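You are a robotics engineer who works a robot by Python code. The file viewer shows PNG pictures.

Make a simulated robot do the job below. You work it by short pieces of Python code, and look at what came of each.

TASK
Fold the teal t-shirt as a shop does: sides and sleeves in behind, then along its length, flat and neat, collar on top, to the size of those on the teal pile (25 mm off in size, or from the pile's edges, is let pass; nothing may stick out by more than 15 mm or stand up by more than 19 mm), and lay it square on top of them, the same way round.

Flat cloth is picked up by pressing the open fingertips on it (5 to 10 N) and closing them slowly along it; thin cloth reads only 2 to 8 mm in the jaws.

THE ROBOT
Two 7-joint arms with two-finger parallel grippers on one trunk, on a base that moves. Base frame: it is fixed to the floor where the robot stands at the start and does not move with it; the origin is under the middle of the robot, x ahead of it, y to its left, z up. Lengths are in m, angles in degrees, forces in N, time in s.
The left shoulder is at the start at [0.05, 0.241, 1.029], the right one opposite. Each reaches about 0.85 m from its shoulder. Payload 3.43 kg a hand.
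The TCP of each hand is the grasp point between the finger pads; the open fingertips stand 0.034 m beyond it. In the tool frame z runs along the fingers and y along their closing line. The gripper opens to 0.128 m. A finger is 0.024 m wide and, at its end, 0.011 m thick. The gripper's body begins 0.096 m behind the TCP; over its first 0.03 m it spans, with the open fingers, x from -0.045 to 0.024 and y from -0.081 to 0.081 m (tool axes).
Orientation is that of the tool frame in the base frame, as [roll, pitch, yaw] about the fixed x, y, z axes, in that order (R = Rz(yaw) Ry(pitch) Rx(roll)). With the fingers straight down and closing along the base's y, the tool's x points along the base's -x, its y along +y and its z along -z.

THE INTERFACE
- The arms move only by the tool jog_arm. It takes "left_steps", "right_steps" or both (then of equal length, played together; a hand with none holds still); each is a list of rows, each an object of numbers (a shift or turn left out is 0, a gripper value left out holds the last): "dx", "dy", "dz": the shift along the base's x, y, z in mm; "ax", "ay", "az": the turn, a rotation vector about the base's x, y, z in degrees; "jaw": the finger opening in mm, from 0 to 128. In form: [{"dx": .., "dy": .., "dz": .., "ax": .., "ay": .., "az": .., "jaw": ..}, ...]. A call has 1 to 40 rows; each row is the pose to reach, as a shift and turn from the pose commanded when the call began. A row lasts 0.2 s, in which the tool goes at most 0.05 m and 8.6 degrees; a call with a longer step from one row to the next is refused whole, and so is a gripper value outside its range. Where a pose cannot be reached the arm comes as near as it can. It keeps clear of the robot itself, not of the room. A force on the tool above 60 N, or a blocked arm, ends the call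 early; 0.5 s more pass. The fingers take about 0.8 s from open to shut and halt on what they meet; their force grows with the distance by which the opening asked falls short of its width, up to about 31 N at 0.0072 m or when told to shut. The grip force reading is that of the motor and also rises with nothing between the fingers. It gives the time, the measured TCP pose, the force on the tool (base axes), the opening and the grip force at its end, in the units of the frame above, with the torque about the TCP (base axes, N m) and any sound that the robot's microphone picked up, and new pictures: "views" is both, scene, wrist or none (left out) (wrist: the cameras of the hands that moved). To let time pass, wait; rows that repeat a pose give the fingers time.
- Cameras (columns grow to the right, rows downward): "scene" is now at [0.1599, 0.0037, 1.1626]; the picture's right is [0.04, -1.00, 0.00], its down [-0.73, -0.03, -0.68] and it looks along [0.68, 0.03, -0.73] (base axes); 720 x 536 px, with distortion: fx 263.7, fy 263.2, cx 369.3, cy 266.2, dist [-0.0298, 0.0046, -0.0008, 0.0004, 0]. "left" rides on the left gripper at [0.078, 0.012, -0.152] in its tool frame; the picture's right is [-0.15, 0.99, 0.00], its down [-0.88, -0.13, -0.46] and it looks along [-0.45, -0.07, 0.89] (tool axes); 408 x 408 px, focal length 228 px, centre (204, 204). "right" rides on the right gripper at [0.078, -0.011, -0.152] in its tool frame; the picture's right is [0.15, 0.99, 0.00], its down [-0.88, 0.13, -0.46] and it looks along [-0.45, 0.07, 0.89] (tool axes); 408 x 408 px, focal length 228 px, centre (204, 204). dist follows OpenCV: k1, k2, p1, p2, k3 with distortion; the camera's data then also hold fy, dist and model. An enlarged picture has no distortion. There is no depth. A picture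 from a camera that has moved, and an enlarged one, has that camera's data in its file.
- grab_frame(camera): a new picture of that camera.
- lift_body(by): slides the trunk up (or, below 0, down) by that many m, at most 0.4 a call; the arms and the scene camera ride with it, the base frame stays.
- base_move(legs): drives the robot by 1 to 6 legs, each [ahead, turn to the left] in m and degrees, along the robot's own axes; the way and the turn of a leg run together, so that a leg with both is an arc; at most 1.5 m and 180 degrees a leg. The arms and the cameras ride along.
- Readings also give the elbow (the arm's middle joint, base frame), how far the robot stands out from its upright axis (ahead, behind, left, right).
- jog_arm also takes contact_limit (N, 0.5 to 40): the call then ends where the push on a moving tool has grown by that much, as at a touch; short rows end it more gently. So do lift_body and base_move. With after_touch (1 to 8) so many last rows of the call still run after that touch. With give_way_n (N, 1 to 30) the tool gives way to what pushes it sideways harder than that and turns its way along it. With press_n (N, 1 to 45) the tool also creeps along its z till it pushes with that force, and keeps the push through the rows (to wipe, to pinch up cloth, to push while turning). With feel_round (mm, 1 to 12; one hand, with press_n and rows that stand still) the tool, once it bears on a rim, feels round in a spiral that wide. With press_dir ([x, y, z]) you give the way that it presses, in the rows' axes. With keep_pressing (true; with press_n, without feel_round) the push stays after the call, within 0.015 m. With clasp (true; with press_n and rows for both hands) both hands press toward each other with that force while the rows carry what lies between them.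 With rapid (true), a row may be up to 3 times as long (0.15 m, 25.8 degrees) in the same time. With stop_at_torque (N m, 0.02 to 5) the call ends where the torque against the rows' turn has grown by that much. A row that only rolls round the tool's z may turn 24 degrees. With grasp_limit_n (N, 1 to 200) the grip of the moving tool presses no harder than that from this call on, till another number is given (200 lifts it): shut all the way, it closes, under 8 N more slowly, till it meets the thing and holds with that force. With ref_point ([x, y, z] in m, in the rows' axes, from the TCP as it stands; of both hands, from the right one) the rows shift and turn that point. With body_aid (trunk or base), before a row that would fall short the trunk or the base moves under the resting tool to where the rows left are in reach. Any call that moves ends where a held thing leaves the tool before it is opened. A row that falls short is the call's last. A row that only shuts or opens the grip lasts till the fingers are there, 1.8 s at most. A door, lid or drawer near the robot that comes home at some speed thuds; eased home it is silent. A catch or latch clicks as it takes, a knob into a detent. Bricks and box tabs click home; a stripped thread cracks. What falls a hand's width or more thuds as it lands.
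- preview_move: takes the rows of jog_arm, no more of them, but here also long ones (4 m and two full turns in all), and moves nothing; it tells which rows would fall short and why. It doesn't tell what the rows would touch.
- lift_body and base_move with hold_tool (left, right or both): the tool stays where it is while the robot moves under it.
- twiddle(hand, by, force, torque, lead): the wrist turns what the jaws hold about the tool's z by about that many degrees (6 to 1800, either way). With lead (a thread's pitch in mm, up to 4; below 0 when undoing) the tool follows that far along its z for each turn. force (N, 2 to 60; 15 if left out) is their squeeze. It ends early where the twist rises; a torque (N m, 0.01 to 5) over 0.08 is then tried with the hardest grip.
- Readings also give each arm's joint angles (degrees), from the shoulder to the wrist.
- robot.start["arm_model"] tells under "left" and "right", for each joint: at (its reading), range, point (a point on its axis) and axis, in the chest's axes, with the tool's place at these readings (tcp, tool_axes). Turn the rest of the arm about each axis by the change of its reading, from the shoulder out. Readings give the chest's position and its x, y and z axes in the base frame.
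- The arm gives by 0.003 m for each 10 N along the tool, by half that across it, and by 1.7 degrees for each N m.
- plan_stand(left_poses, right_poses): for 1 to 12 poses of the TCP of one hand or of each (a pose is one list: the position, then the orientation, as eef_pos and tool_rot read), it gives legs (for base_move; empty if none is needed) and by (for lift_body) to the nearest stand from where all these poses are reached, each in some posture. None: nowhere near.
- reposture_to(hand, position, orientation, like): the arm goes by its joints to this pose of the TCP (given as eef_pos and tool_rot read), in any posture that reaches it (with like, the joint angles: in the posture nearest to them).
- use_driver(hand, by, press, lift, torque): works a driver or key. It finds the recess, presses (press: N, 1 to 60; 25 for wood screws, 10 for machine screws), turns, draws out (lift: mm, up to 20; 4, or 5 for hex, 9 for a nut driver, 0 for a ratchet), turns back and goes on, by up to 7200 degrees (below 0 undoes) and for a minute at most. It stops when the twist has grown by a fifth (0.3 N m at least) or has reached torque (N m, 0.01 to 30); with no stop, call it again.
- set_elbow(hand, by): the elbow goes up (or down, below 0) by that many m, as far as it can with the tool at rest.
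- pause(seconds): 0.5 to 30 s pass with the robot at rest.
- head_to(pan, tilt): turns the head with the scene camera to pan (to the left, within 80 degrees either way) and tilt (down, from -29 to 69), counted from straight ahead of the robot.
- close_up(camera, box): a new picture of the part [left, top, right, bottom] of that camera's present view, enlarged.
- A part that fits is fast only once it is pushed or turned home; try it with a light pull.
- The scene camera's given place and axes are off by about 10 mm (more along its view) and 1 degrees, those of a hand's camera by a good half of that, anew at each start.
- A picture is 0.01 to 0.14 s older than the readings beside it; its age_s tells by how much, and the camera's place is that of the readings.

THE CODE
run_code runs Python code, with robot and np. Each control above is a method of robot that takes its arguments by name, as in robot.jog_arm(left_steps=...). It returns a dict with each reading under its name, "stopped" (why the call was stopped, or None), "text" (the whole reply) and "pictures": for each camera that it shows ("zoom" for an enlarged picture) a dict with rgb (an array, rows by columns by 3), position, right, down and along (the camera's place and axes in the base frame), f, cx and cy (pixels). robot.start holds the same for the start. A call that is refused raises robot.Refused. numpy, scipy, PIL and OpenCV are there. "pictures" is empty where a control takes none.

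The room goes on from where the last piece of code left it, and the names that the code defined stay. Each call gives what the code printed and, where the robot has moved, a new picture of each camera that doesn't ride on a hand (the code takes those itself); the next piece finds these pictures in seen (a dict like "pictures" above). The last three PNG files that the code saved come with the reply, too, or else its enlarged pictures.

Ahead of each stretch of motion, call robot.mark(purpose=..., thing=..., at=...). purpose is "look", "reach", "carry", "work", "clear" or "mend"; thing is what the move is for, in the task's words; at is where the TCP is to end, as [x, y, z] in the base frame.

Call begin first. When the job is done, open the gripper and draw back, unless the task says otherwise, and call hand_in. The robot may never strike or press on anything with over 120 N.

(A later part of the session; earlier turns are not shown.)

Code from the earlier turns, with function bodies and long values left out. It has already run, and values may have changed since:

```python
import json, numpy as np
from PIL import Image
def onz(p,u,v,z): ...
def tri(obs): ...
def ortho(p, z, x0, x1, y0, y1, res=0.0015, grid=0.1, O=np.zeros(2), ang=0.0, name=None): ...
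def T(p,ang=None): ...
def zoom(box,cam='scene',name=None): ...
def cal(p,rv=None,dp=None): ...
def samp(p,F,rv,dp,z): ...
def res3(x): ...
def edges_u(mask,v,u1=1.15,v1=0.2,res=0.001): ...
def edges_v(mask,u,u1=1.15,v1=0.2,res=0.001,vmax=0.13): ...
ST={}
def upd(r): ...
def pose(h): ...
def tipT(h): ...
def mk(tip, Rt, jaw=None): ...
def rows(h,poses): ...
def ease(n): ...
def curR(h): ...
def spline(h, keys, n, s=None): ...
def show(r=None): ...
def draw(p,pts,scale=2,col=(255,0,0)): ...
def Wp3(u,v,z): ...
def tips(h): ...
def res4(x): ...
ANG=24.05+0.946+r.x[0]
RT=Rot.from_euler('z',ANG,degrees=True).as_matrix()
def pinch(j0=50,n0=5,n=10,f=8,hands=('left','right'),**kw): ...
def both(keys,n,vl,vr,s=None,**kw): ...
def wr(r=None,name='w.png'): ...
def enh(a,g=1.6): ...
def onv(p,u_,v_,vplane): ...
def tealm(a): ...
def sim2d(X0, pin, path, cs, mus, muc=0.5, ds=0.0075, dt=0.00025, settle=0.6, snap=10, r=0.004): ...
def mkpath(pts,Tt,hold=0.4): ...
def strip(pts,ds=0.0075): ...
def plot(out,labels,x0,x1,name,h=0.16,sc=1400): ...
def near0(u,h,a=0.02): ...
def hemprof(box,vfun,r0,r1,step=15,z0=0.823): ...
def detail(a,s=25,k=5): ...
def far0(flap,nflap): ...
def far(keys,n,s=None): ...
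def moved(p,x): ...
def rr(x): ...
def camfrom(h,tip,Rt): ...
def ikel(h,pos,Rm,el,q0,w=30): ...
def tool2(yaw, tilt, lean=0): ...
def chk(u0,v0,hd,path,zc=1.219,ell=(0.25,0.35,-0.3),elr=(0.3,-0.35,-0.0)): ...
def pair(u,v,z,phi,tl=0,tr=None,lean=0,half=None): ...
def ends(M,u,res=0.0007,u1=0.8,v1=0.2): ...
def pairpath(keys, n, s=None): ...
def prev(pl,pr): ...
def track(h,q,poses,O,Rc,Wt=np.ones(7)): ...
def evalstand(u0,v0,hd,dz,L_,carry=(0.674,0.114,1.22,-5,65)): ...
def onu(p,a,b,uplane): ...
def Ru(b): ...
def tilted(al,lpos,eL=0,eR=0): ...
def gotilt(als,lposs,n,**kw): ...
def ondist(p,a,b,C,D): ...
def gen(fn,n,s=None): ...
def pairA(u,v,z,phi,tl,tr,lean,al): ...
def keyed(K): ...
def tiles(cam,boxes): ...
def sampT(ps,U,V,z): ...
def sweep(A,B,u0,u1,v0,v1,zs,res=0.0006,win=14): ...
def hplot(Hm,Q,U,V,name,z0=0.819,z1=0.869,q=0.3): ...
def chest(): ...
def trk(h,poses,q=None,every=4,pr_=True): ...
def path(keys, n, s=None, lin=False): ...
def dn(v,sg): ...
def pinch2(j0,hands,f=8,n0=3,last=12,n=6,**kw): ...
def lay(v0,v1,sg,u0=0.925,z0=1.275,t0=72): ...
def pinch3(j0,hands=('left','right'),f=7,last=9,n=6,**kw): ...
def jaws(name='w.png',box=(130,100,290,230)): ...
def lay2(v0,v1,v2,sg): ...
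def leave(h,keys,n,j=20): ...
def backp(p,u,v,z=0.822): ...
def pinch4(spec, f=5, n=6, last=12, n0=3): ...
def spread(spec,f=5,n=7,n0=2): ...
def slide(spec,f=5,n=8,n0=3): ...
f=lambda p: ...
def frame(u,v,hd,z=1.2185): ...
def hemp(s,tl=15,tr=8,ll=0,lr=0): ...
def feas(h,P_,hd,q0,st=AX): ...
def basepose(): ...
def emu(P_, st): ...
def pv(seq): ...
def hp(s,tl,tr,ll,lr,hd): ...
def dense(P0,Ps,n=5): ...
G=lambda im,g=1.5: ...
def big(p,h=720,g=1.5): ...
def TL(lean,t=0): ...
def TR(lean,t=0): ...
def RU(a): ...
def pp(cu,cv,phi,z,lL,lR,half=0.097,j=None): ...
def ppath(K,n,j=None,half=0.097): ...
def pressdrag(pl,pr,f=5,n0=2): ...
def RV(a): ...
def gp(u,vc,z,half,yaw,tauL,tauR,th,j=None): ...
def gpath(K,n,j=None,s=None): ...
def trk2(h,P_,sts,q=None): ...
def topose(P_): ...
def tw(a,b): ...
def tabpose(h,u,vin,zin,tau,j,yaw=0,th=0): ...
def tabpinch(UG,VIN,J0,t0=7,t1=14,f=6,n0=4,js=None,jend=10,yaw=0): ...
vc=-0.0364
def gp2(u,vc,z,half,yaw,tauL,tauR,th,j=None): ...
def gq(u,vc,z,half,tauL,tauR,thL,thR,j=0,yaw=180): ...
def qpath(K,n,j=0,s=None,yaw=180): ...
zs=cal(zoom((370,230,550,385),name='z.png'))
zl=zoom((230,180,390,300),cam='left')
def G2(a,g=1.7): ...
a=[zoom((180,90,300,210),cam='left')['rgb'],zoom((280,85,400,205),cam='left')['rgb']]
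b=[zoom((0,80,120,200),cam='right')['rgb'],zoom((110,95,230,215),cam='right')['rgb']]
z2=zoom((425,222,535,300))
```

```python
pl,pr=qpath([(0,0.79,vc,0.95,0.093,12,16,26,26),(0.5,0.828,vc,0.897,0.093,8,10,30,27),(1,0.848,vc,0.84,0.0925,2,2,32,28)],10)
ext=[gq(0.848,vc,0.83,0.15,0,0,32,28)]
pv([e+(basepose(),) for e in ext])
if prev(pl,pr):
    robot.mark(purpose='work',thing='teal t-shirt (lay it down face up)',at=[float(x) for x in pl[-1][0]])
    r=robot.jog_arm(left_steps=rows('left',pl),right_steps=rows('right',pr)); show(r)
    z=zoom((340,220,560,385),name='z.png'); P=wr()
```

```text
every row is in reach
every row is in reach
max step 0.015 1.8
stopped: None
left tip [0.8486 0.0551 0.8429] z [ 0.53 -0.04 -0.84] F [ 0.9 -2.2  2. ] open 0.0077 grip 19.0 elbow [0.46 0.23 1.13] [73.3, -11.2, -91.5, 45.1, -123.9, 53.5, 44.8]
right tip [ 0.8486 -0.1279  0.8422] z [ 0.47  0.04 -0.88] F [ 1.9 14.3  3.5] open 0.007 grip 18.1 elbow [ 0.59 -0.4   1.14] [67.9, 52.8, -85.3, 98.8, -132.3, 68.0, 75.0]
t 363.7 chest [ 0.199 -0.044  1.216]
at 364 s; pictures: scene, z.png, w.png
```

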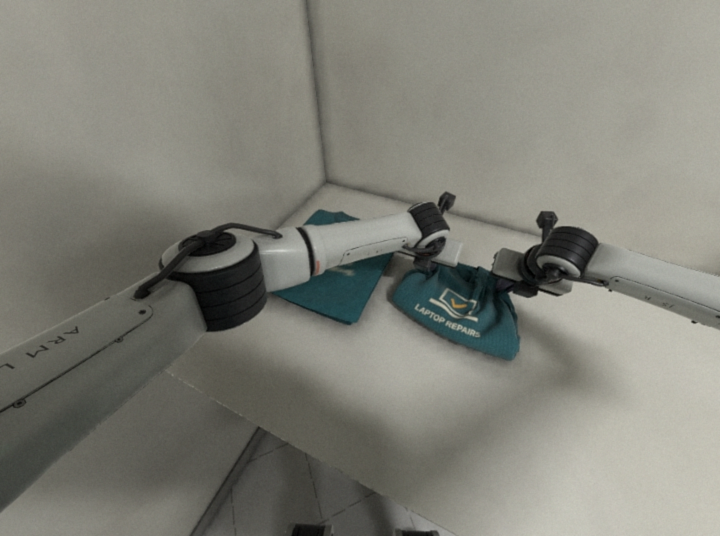

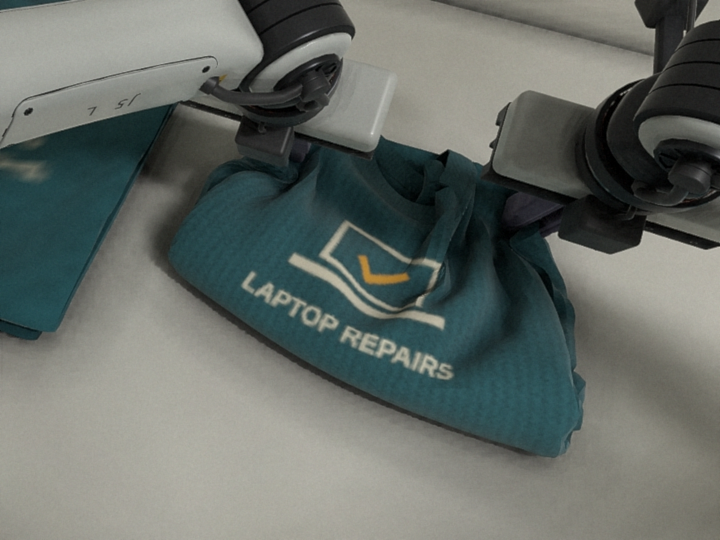

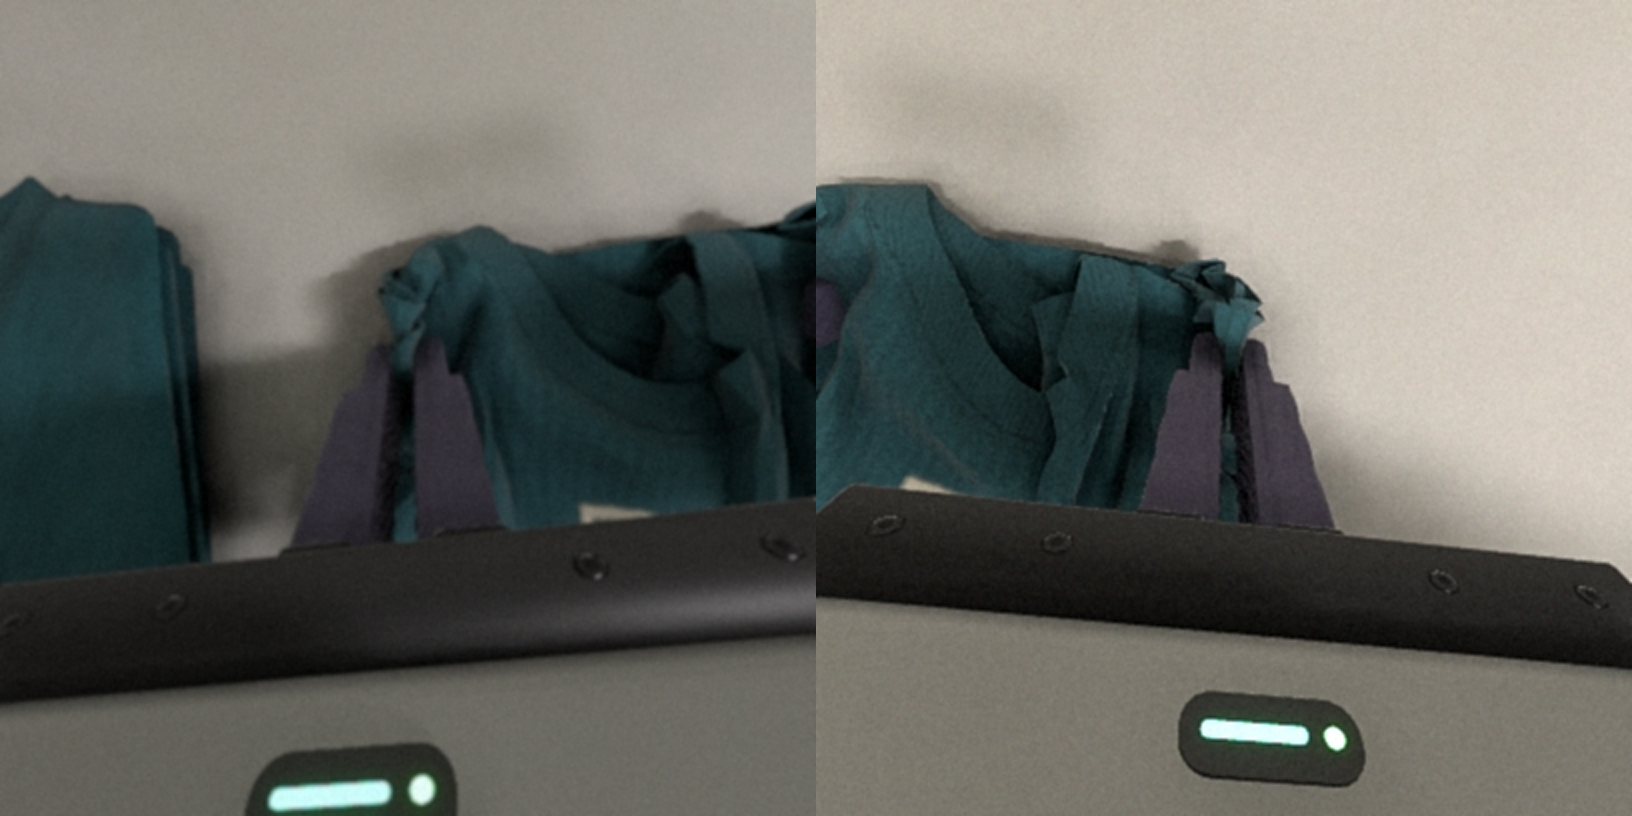

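```python
def outrows(s,seq):
    # seq: (jaw, outward shift of the inner pad in mm); keeps the inner pad's place in view
    o=[]
    for j,d in seq:
        sh=RT@np.array([0,s*(d+(j-j0_)/2),0]); o.append(dict(jaw=float(j),dx=float(sh[0]),dy=float(sh[1])))
    return o
j0_=7.5
robot.mark(purpose='work',thing='teal t-shirt (smooth the shoulders outward)',at=[float(x) for x in gq(0.848,vc,0.835,0.125,2,2,32,28)[0][0]])
seq=[(14,0),(24,1),(34,3),(44,6),(50,9),(52,11)]
pre=[dict(dx=0.)]*3
r=robot.jog_arm(left_steps=pre+outrows(1,seq),right_steps=pre+outrows(-1,seq),press_n=4,press_dir=[0,0,-1]); show(r)
z=zoom((340,220,560,385),name='z.png'); P=wr()
```

```text
stopped: None
left tip [0.8484 0.0889 0.8356] z [ 0.53 -0.04 -0.84] F [1.  0.3 2.6] open 0.0522 grip 0.9 elbow [0.45 0.25 1.12] [72.8, -6.5, -91.4, 47.9, -123.4, 52.3, 43.0]
right tip [ 0.8479 -0.1629  0.8381] z [ 0.47  0.03 -0.88] F [ 1.7 12.2  0.1] open 0.0522 grip 0.1 elbow [ 0.58 -0.43  1.14] [66.7, 57.8, -85.1, 100.5, -131.8, 65.8, 72.4]
t 366.6 chest [ 0.199 -0.044  1.216]
at 367 s; pictures: scene, z.png, w.png
```

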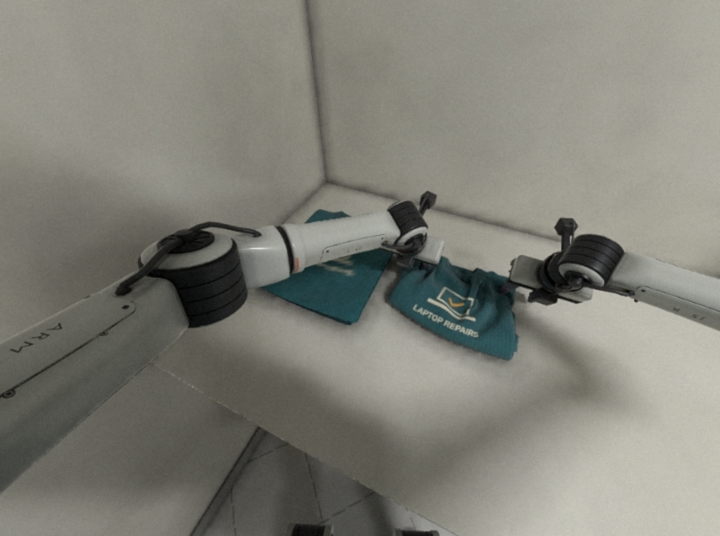

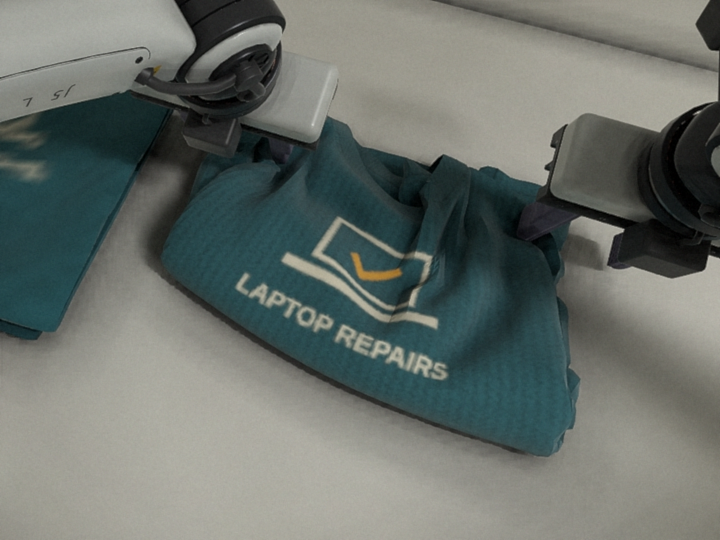

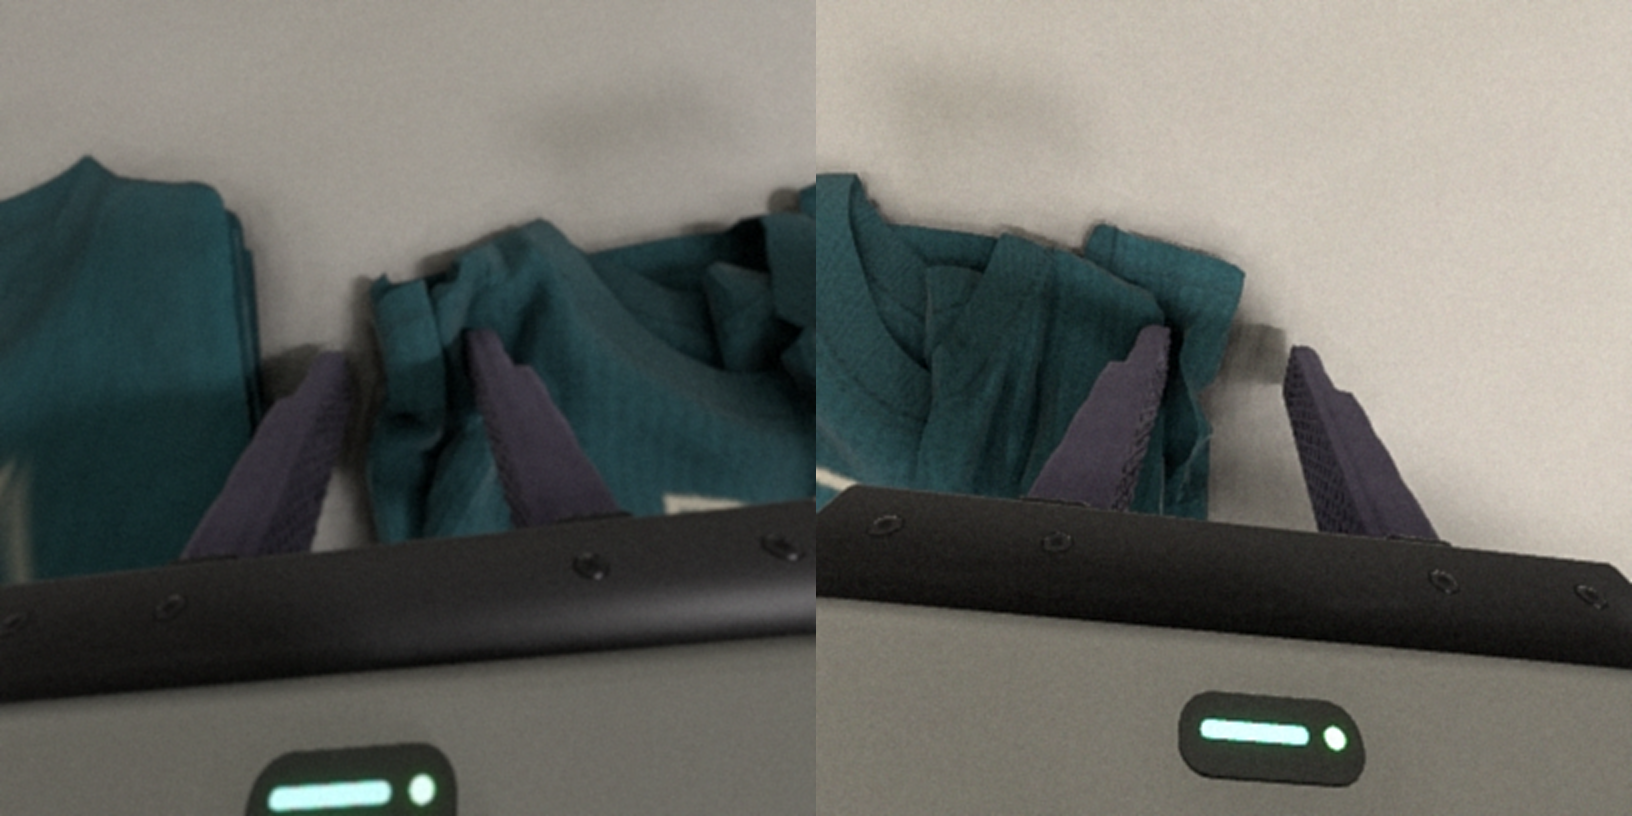

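```python
a=zoom((160,95,320,255),cam='left'); b=zoom((70,95,230,255),cam='right')
Image.fromarray(G2(np.hstack([a['rgb'],b['rgb']]),1.9)).resize((1632,816),Image.LANCZOS).save('z.png')
ims=[ortho(P[h],0.832,0.72,0.96,-0.24,0.17,res=0.0005,grid=0.05,ang=ANG) for h in('left','right')]
Image.fromarray(G2(np.vstack(ims))).save('o1.png')
```

```text
at 367 s; pictures: z.png, o1.png
```

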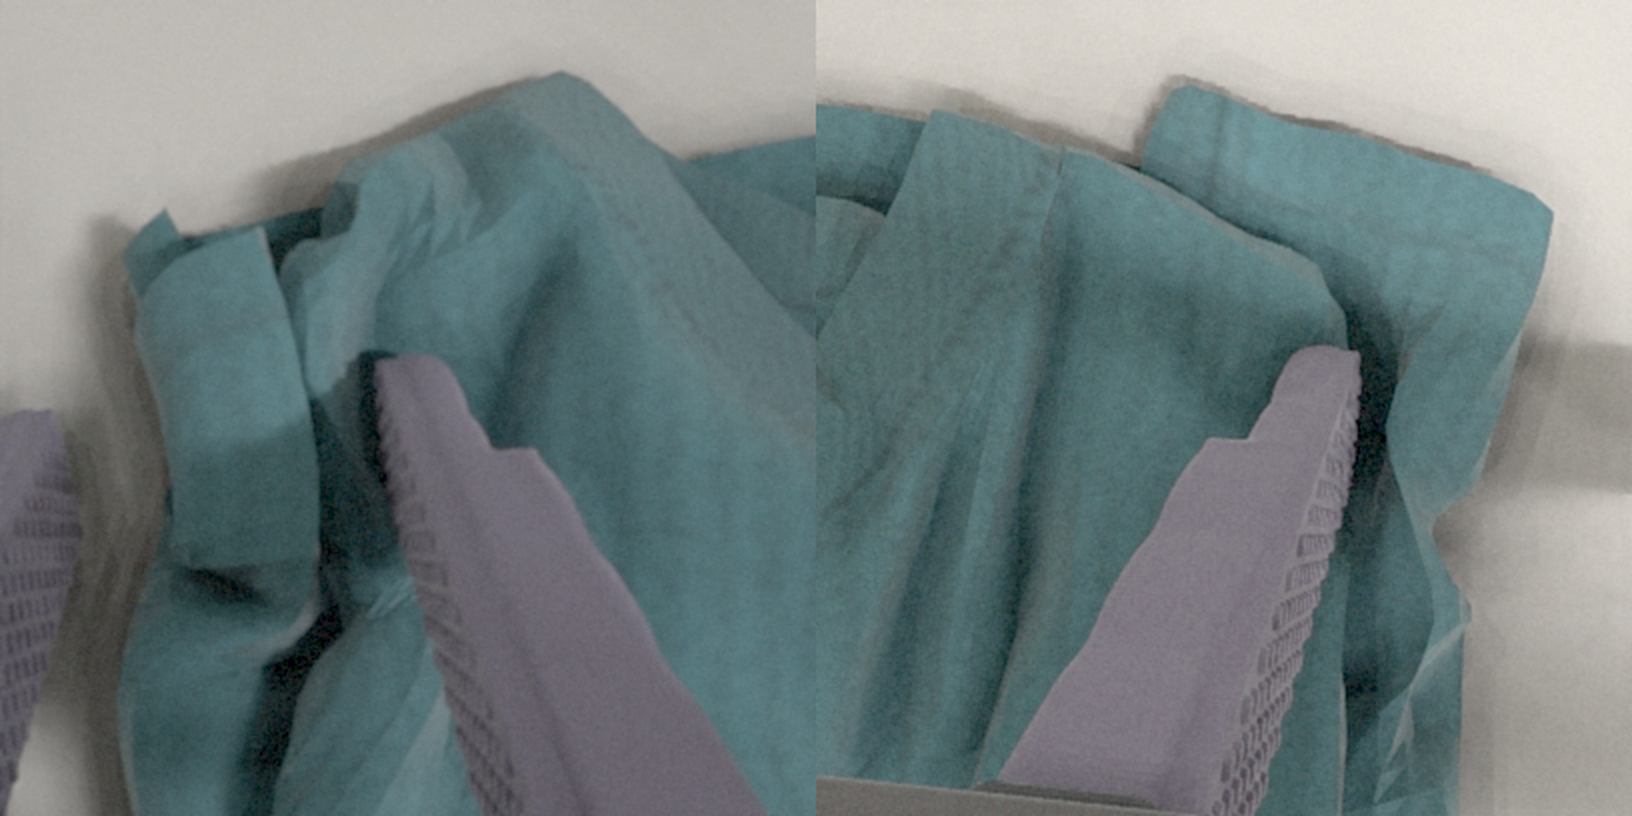

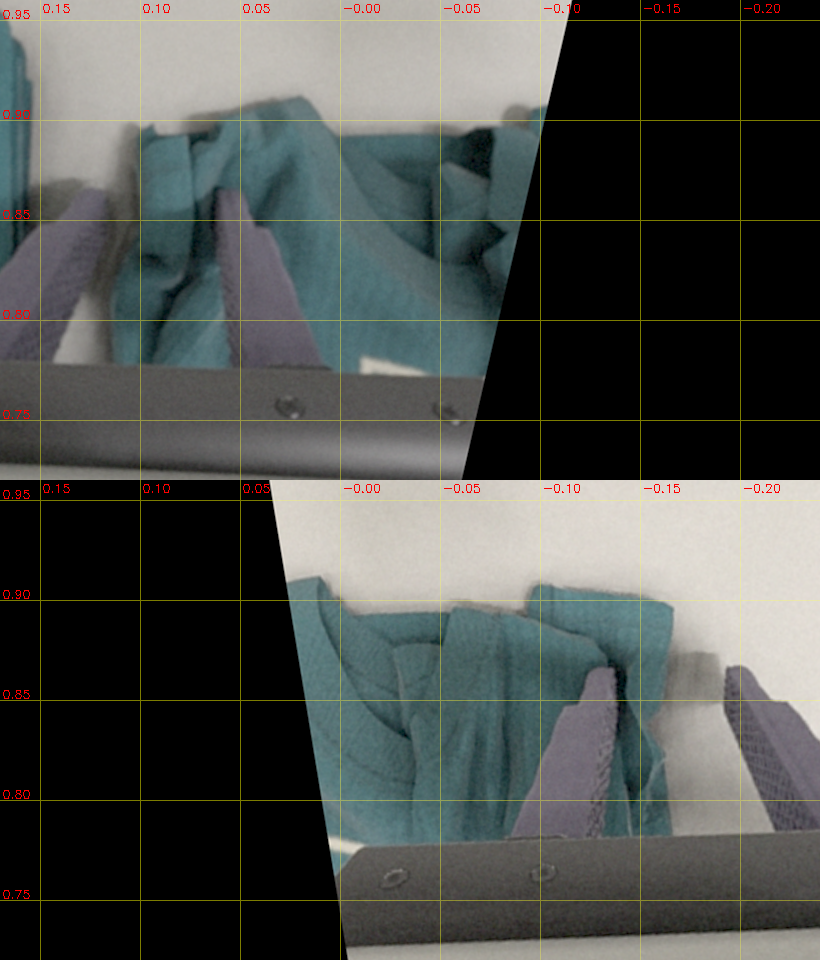

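```python
tR=tipT('right'); RR=curR('right')
pr=spline('right',[(0.3,tR+[0,0.004,0.012],RR,52),(0.7,tR+[0,0.026,0.013],RR,52),(1,(0.848,tR[1]+0.031,0.837),RR,52)],6)
robot.mark(purpose='mend',thing='teal t-shirt (pleat at the collar)',at=[float(x) for x in pr[-1][0]])
r=robot.jog_arm(right_steps=rows('right',pr)); show(r)
j0_=52
seqL=[(52,0)]*4+[(52-8*k,20*k) for k in ease(6)]; seqR=[(52,0)]*4+[(52,20*k) for k in ease(6)]
r=robot.jog_arm(left_steps=outrows(1,seqL),right_steps=outrows(-1,seqR),press_n=5,press_dir=[0,0,-1]); show(r)
P=wr()
a=zoom((160,95,320,255),cam='left'); b=zoom((70,95,230,255),cam='right')
Image.fromarray(G2(np.hstack([a['rgb'],b['rgb']]),1.9)).resize((1632,816),Image.LANCZOS).save('z.png')
ims=[ortho(P[h],0.832,0.72,0.96,-0.24,0.17,res=0.0005,grid=0.05,ang=ANG) for h in('left','right')]
Image.fromarray(G2(np.vstack(ims))).save('o1.png')
```

```text
stopped: None
left tip [0.8487 0.0891 0.8356] z [ 0.54 -0.04 -0.84] F [0.6 0.7 2.6] open 0.0522 grip 1.2 elbow [0.45 0.25 1.12] [72.8, -6.4, -91.4, 48.0, -123.4, 52.1, 42.8]
right tip [ 0.848  -0.1322  0.8368] z [ 0.47  0.03 -0.88] F [ 2.2 10.4  0.3] open 0.0522 grip 0.1 elbow [ 0.59 -0.4   1.14] [66.6, 52.8, -84.5, 98.6, -133.0, 68.2, 74.5]
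t 368.5 chest [ 0.199 -0.044  1.216]
stopped: None
left tip [0.8483 0.1025 0.8347] z [ 0.54 -0.05 -0.84] F [ 1.2 -1.4  6.2] open 0.0455 grip 1.9 elbow [0.45 0.26 1.12] [72.6, -4.0, -91.3, 49.8, -123.3, 51.2, 42.2]
right tip [ 0.8484 -0.1486  0.8321] z [ 0.47  0.04 -0.88] F [ 1.5 14.8  4.9] open 0.0525 grip 1.6 elbow [ 0.58 -0.42  1.14] [65.4, 55.7, -84.2, 99.3, -133.1, 65.5, 73.3]
t 371.0 chest [ 0.199 -0.044  1.216]
at 372 s; pictures: scene, w.png, z.png, o1.png
```

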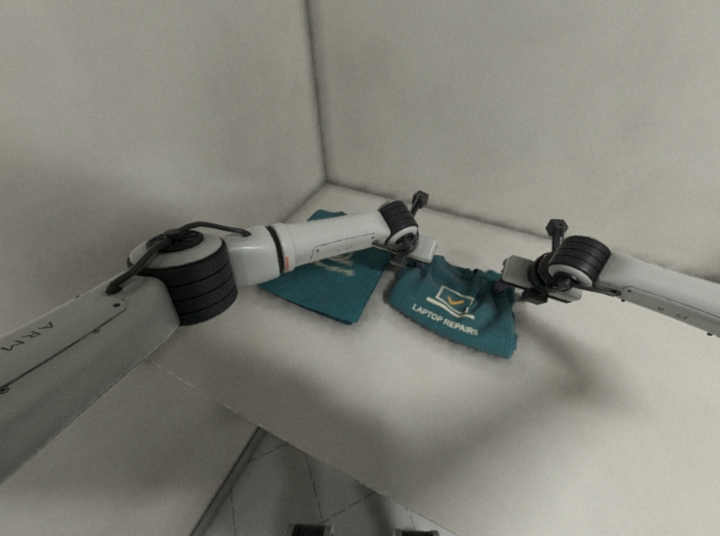

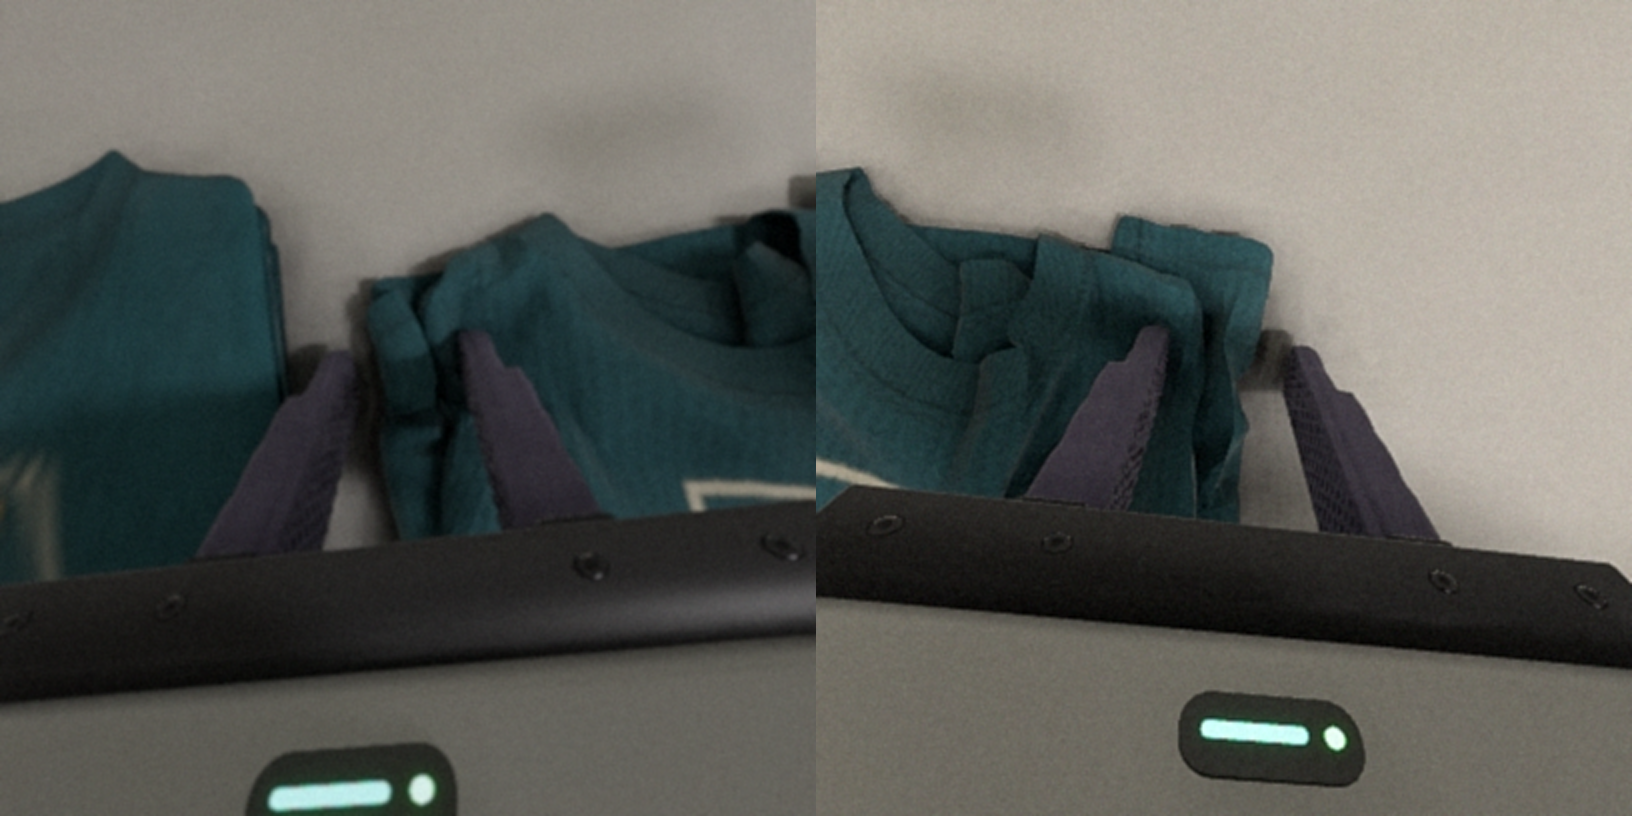

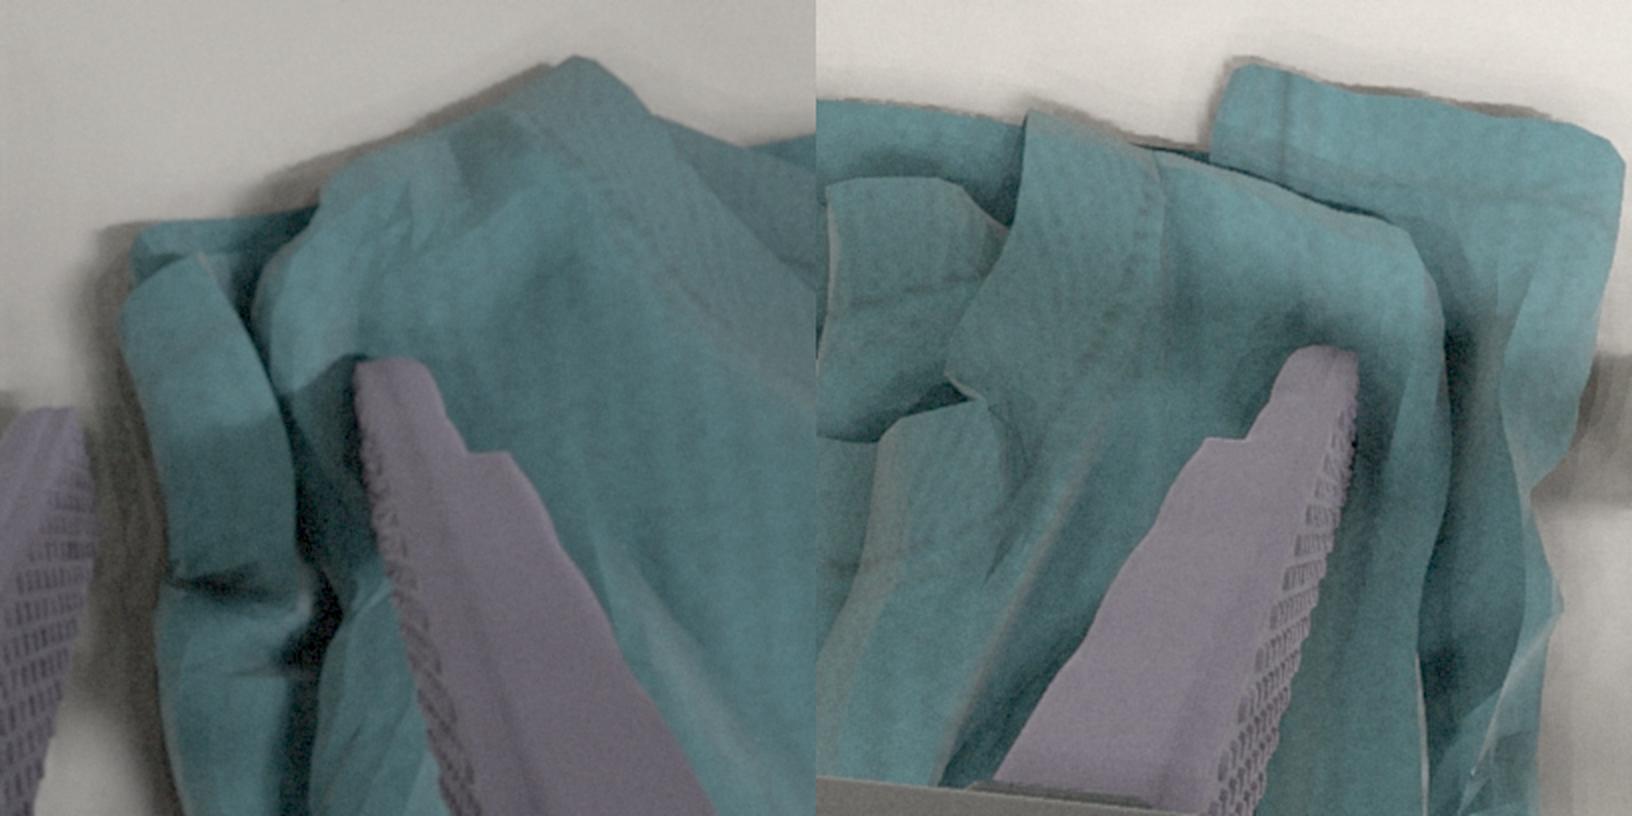

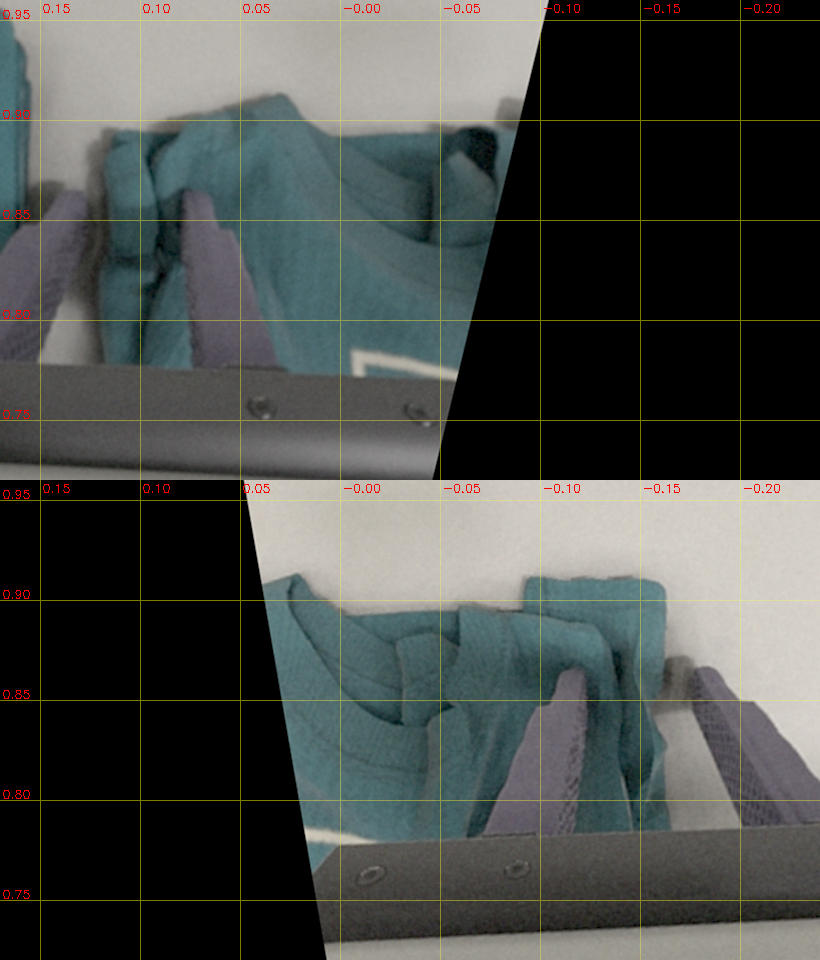

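```python
robot.mark(purpose='mend',thing='teal t-shirt (pleat at the collar)',at=[float(x) for x in np.array(ST['right_eef_pos'])+RT@[0,-0.025,0]])
r=slide({'left':(0,0,0),'right':(0,-0.025,0)},f=5.5,n=7,n0=1)
def look(u0=0.72,u1=0.96,v0=-0.24,v1=0.17,z=0.832):
    global P
    P={h:robot.grab_frame(camera=h)['pictures'][h] for h in('left','right')}
    a=zoom((160,95,320,255),cam='left'); b=zoom((70,95,230,255),cam='right')
    Image.fromarray(G2(np.hstack([a['rgb'],b['rgb']]),1.9)).resize((1428,714),Image.LANCZOS).save('z.png')
    ims=[ortho(P[h],z,u0,u1,v0,v1,res=0.0005,grid=0.05,ang=ANG) for h in('left','right')]
    Image.fromarray(G2(np.vstack(ims))).save('o1.png')
look(); z=zoom((340,220,560,385),name='z2.png')
```

```text
stopped: None
left tip [0.8484 0.1035 0.8349] z [ 0.54 -0.05 -0.84] F [ 1.3 -1.8  5.5] open 0.0455 grip 2.0 elbow [0.45 0.26 1.12] [72.7, -4.0, -91.3, 49.7, -123.2, 51.3, 42.1]
right tip [ 0.8481 -0.1729  0.8318] z [ 0.47  0.04 -0.88] F [ 3.2 15.9  5.8] open 0.0528 grip 2.1 elbow [ 0.57 -0.44  1.14] [64.5, 59.6, -83.9, 100.5, -132.3, 63.3, 71.5]
t 374.4 chest [ 0.199 -0.044  1.216]
at 375 s; pictures: scene, z.png, o1.png, z2.png
```

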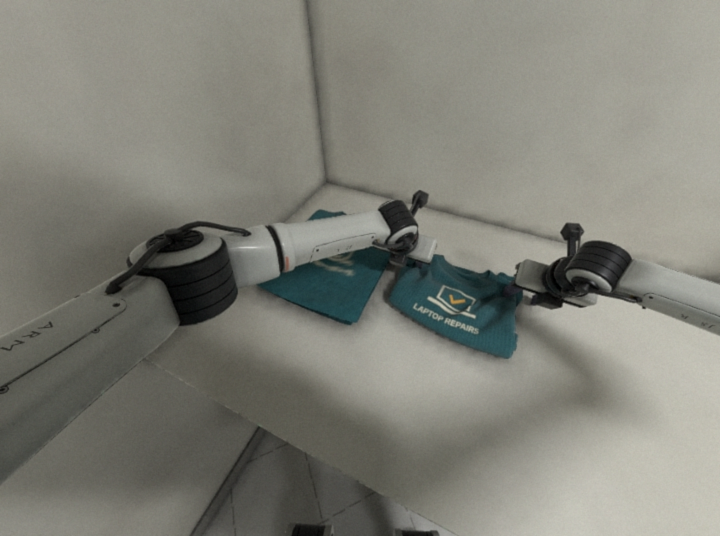

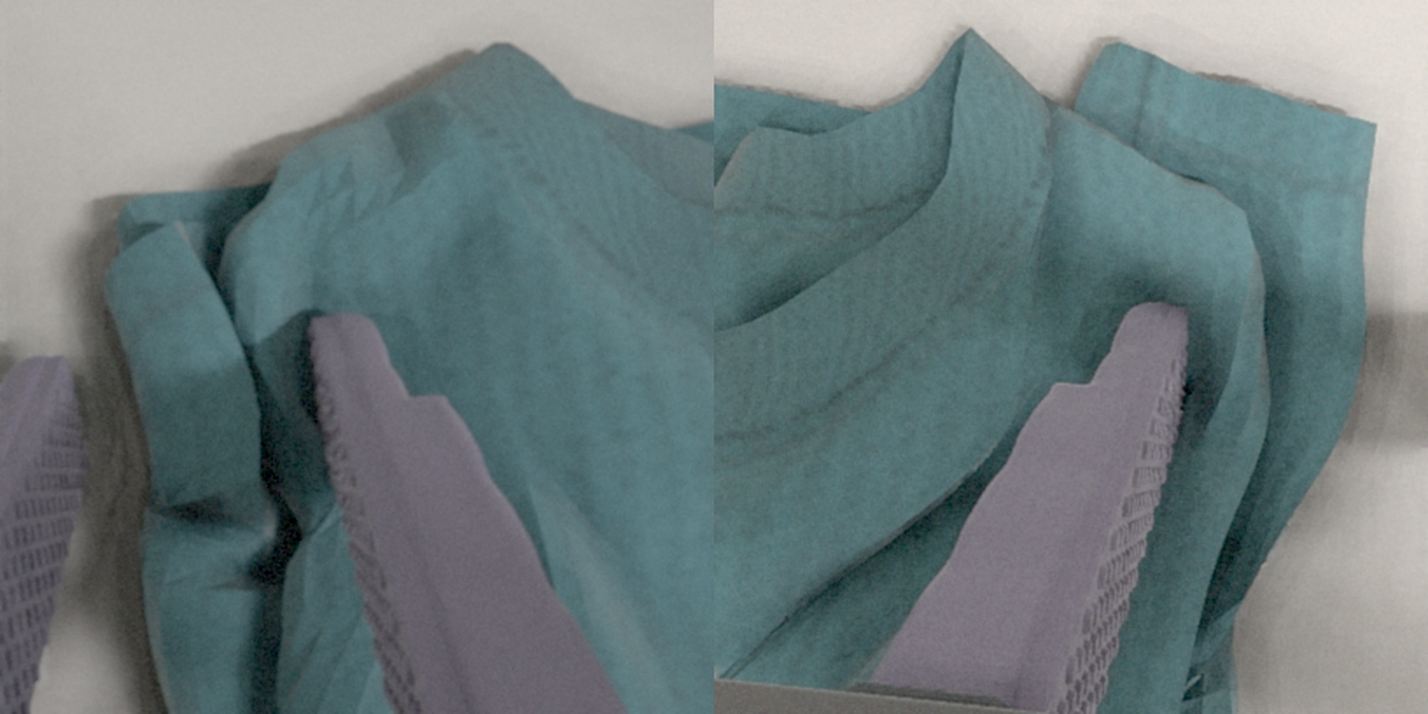

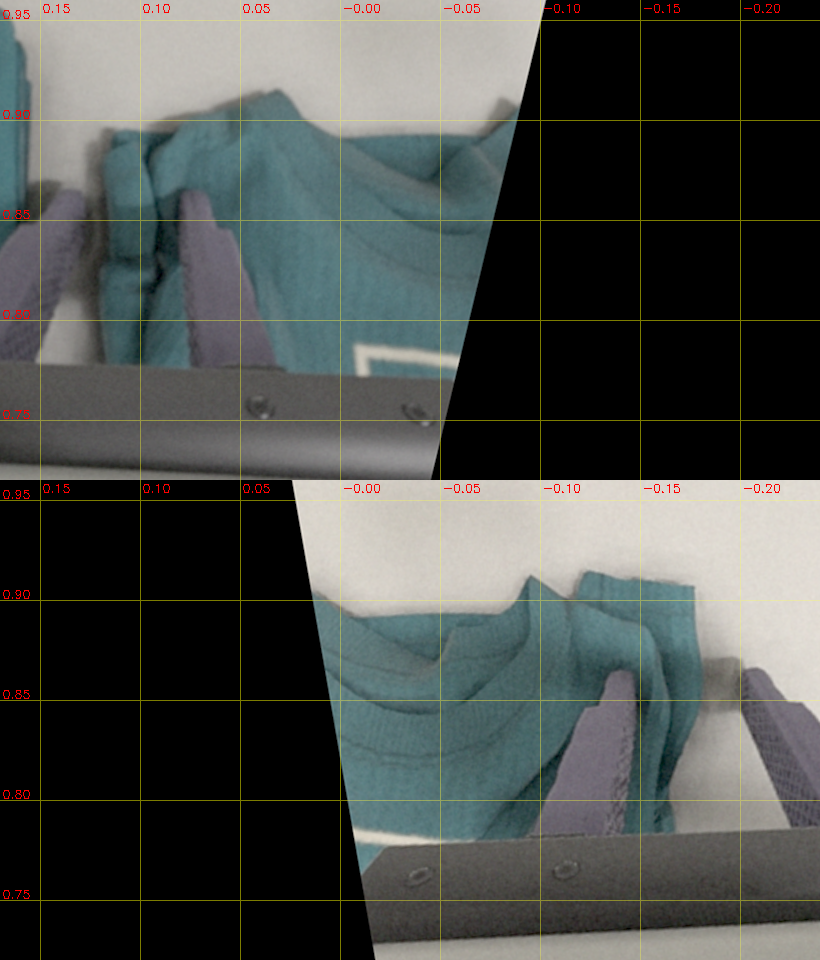

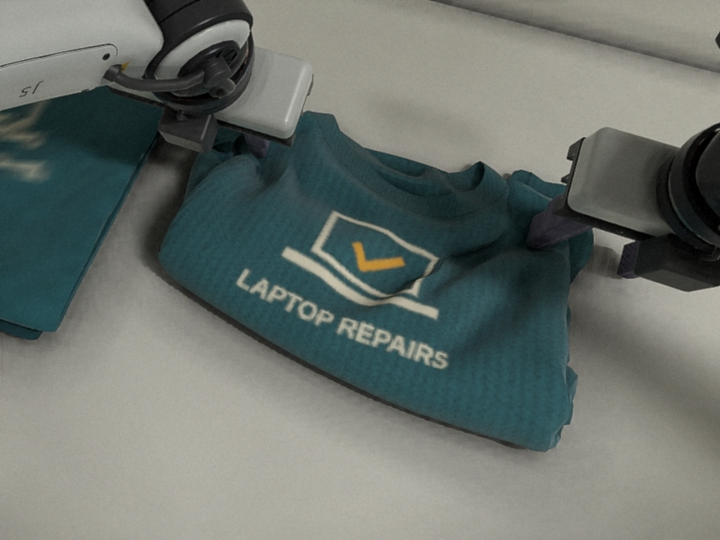

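```python
tL,tR=tipT('left'),tipT('right'); RL,RR=curR('left'),curR('right')
e=gq(0.70,-0.025,0.93,0.097,8,8,15,10)
eL,eR=topose(e[0]),topose(e[1])
pl=spline('left',[(0.25,tL+[0,0,0.04],RL,45),(0.5,tL+[-0.04,-0.005,0.08],RL,35),(1,eL[0],eL[1],0)],12)
pr=spline('right',[(0.25,tR+[0,0,0.04],RR,52),(0.5,tR+[-0.04,0.01,0.08],RR,40),(1,eR[0],eR[1],0)],12)
if prev(pl,pr):
    robot.mark(purpose='reach',thing='teal t-shirt (tucked end)',at=[float(x) for x in pl[-1][0]])
    r=robot.jog_arm(left_steps=rows('left',pl),right_steps=rows('right',pr)); show(r)
    P=wr(); z=zoom((360,230,550,380),name='z2.png')
```

```text
every row is in reach
max step 0.026 4.0
stopped: None
left tip [0.7001 0.0756 0.9256] z [ 0.24 -0.12 -0.96] F [ 2.1  0.3 -1.4] open 0.0 grip 24.4 elbow [0.44 0.34 1.17] [81.4, 8.8, -84.2, 83.2, -106.1, 79.2, 52.2]
right tip [ 0.7006 -0.1262  0.9262] z [ 0.17  0.12 -0.98] F [-0.3 12.4  0.2] open 0.0 grip 24.6 elbow [ 0.57 -0.45  1.18] [74.1, 63.3, -76.3, 120.7, -104.3, 84.0, 76.7]
t 378.3 chest [ 0.2   -0.044  1.215]
at 378 s; pictures: scene, w.png, z2.png
```

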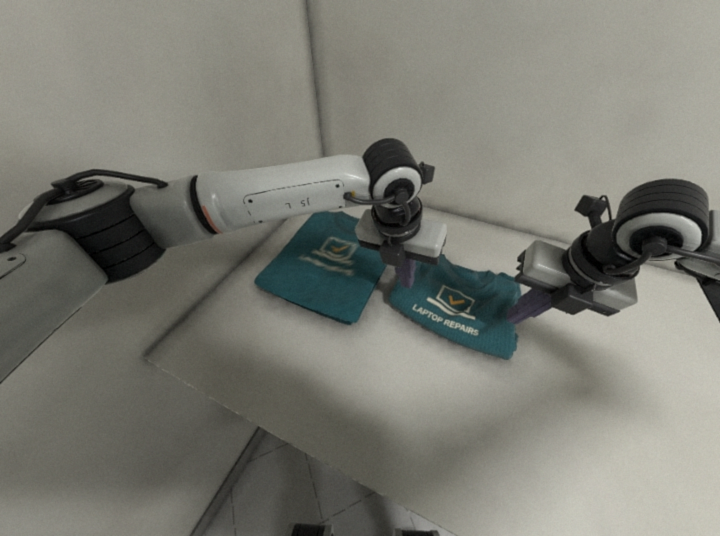

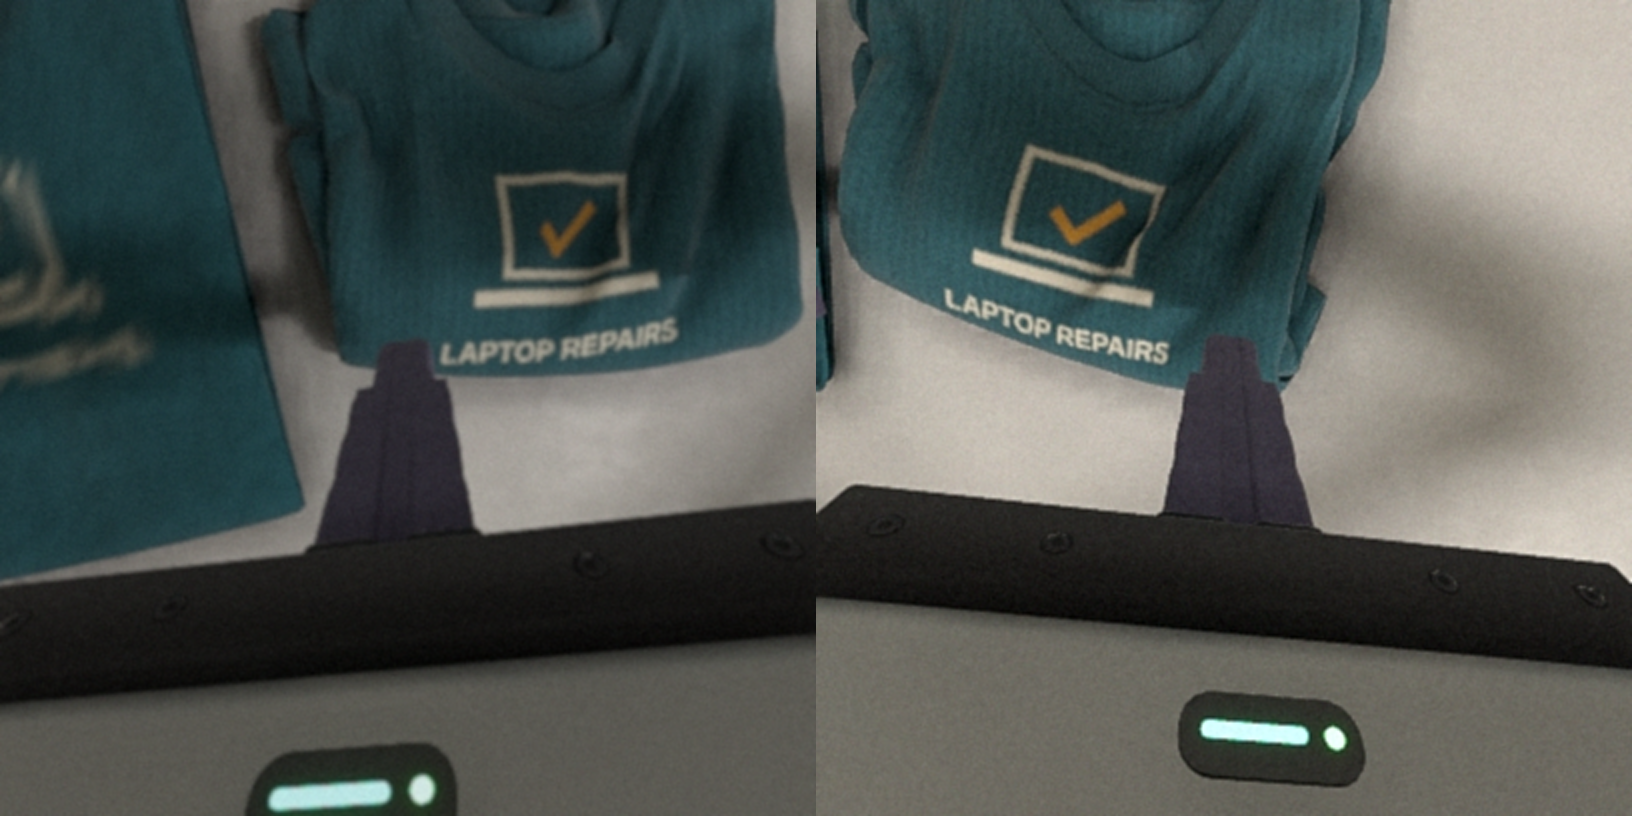

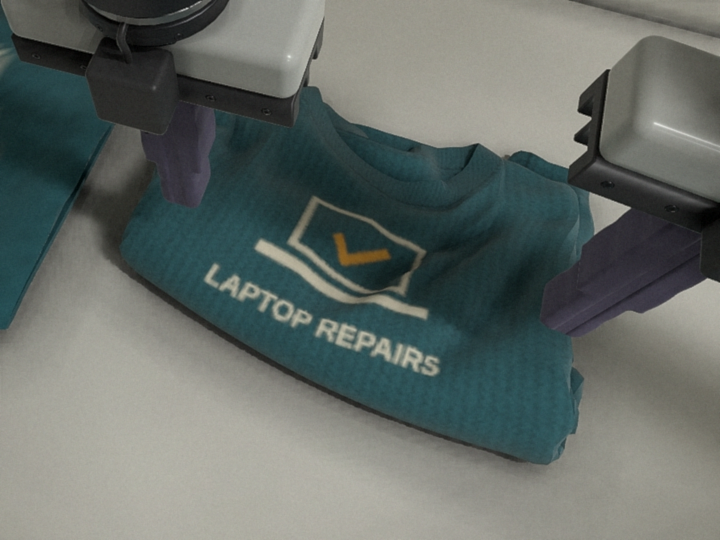

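```python
L_,R_=P['left'],P['right']
for nme,a,b in [('scrTL',(497,176),(1027,146)),('scrTR',(626,175),(1165,187)),('baseL',(475,298),(974,259)),('baseR',(657,282),(1152,298)),('L',(443,363),(948,310)),('S',(673,330),(1163,352)),('neck',(545,70),(1112,60))]:
    X,e=tw(a,b); print(nme,T(X).round(3),e)
print('hooktip R',T(onz(R_,(1326-816)/2,293/2,0.828)).round(3),'loop R',T(onz(R_,(1282-816)/2,388/2,0.835)).round(3),'loop L',T(onz(L_,343/2,363/2,0.84)).round(3))
ims=[ortho(P[h],0.835,0.60,0.95,-0.24,0.19,res=0.0006,grid=0.05,ang=ANG) for h in('left','right')]
Image.fromarray(G2(np.hstack(ims))).save('o1.png')
a=zoom((110,0,290,200),cam='left'); b=zoom((130,10,310,210),cam='right')
Image.fromarray(G2(np.hstack([a['rgb'],b['rgb']]),2.0)).resize((1428,714),Image.LANCZOS).save('z.png')
```

```text
scrTL [0.79  0.004 0.856] [0.0004, 0.0004]
scrTR [ 0.781 -0.072  0.85 ] [0.0007, 0.0007]
baseL [0.726 0.028 0.865] [0.0008, 0.0008]
baseR [ 0.72  -0.077  0.867] [0.0022, 0.0022]
L [0.693 0.051 0.856] [0.0005, 0.0005]
S [ 0.691 -0.086  0.864] [0.0022, 0.0022]
neck [ 0.841 -0.034  0.843] [0.0016, 0.0016]
hooktip R [ 0.741 -0.175  0.828] loop R [ 0.678 -0.16   0.835] loop L [0.702 0.11  0.84 ]
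at 378 s; pictures: o1.png, z.png
```

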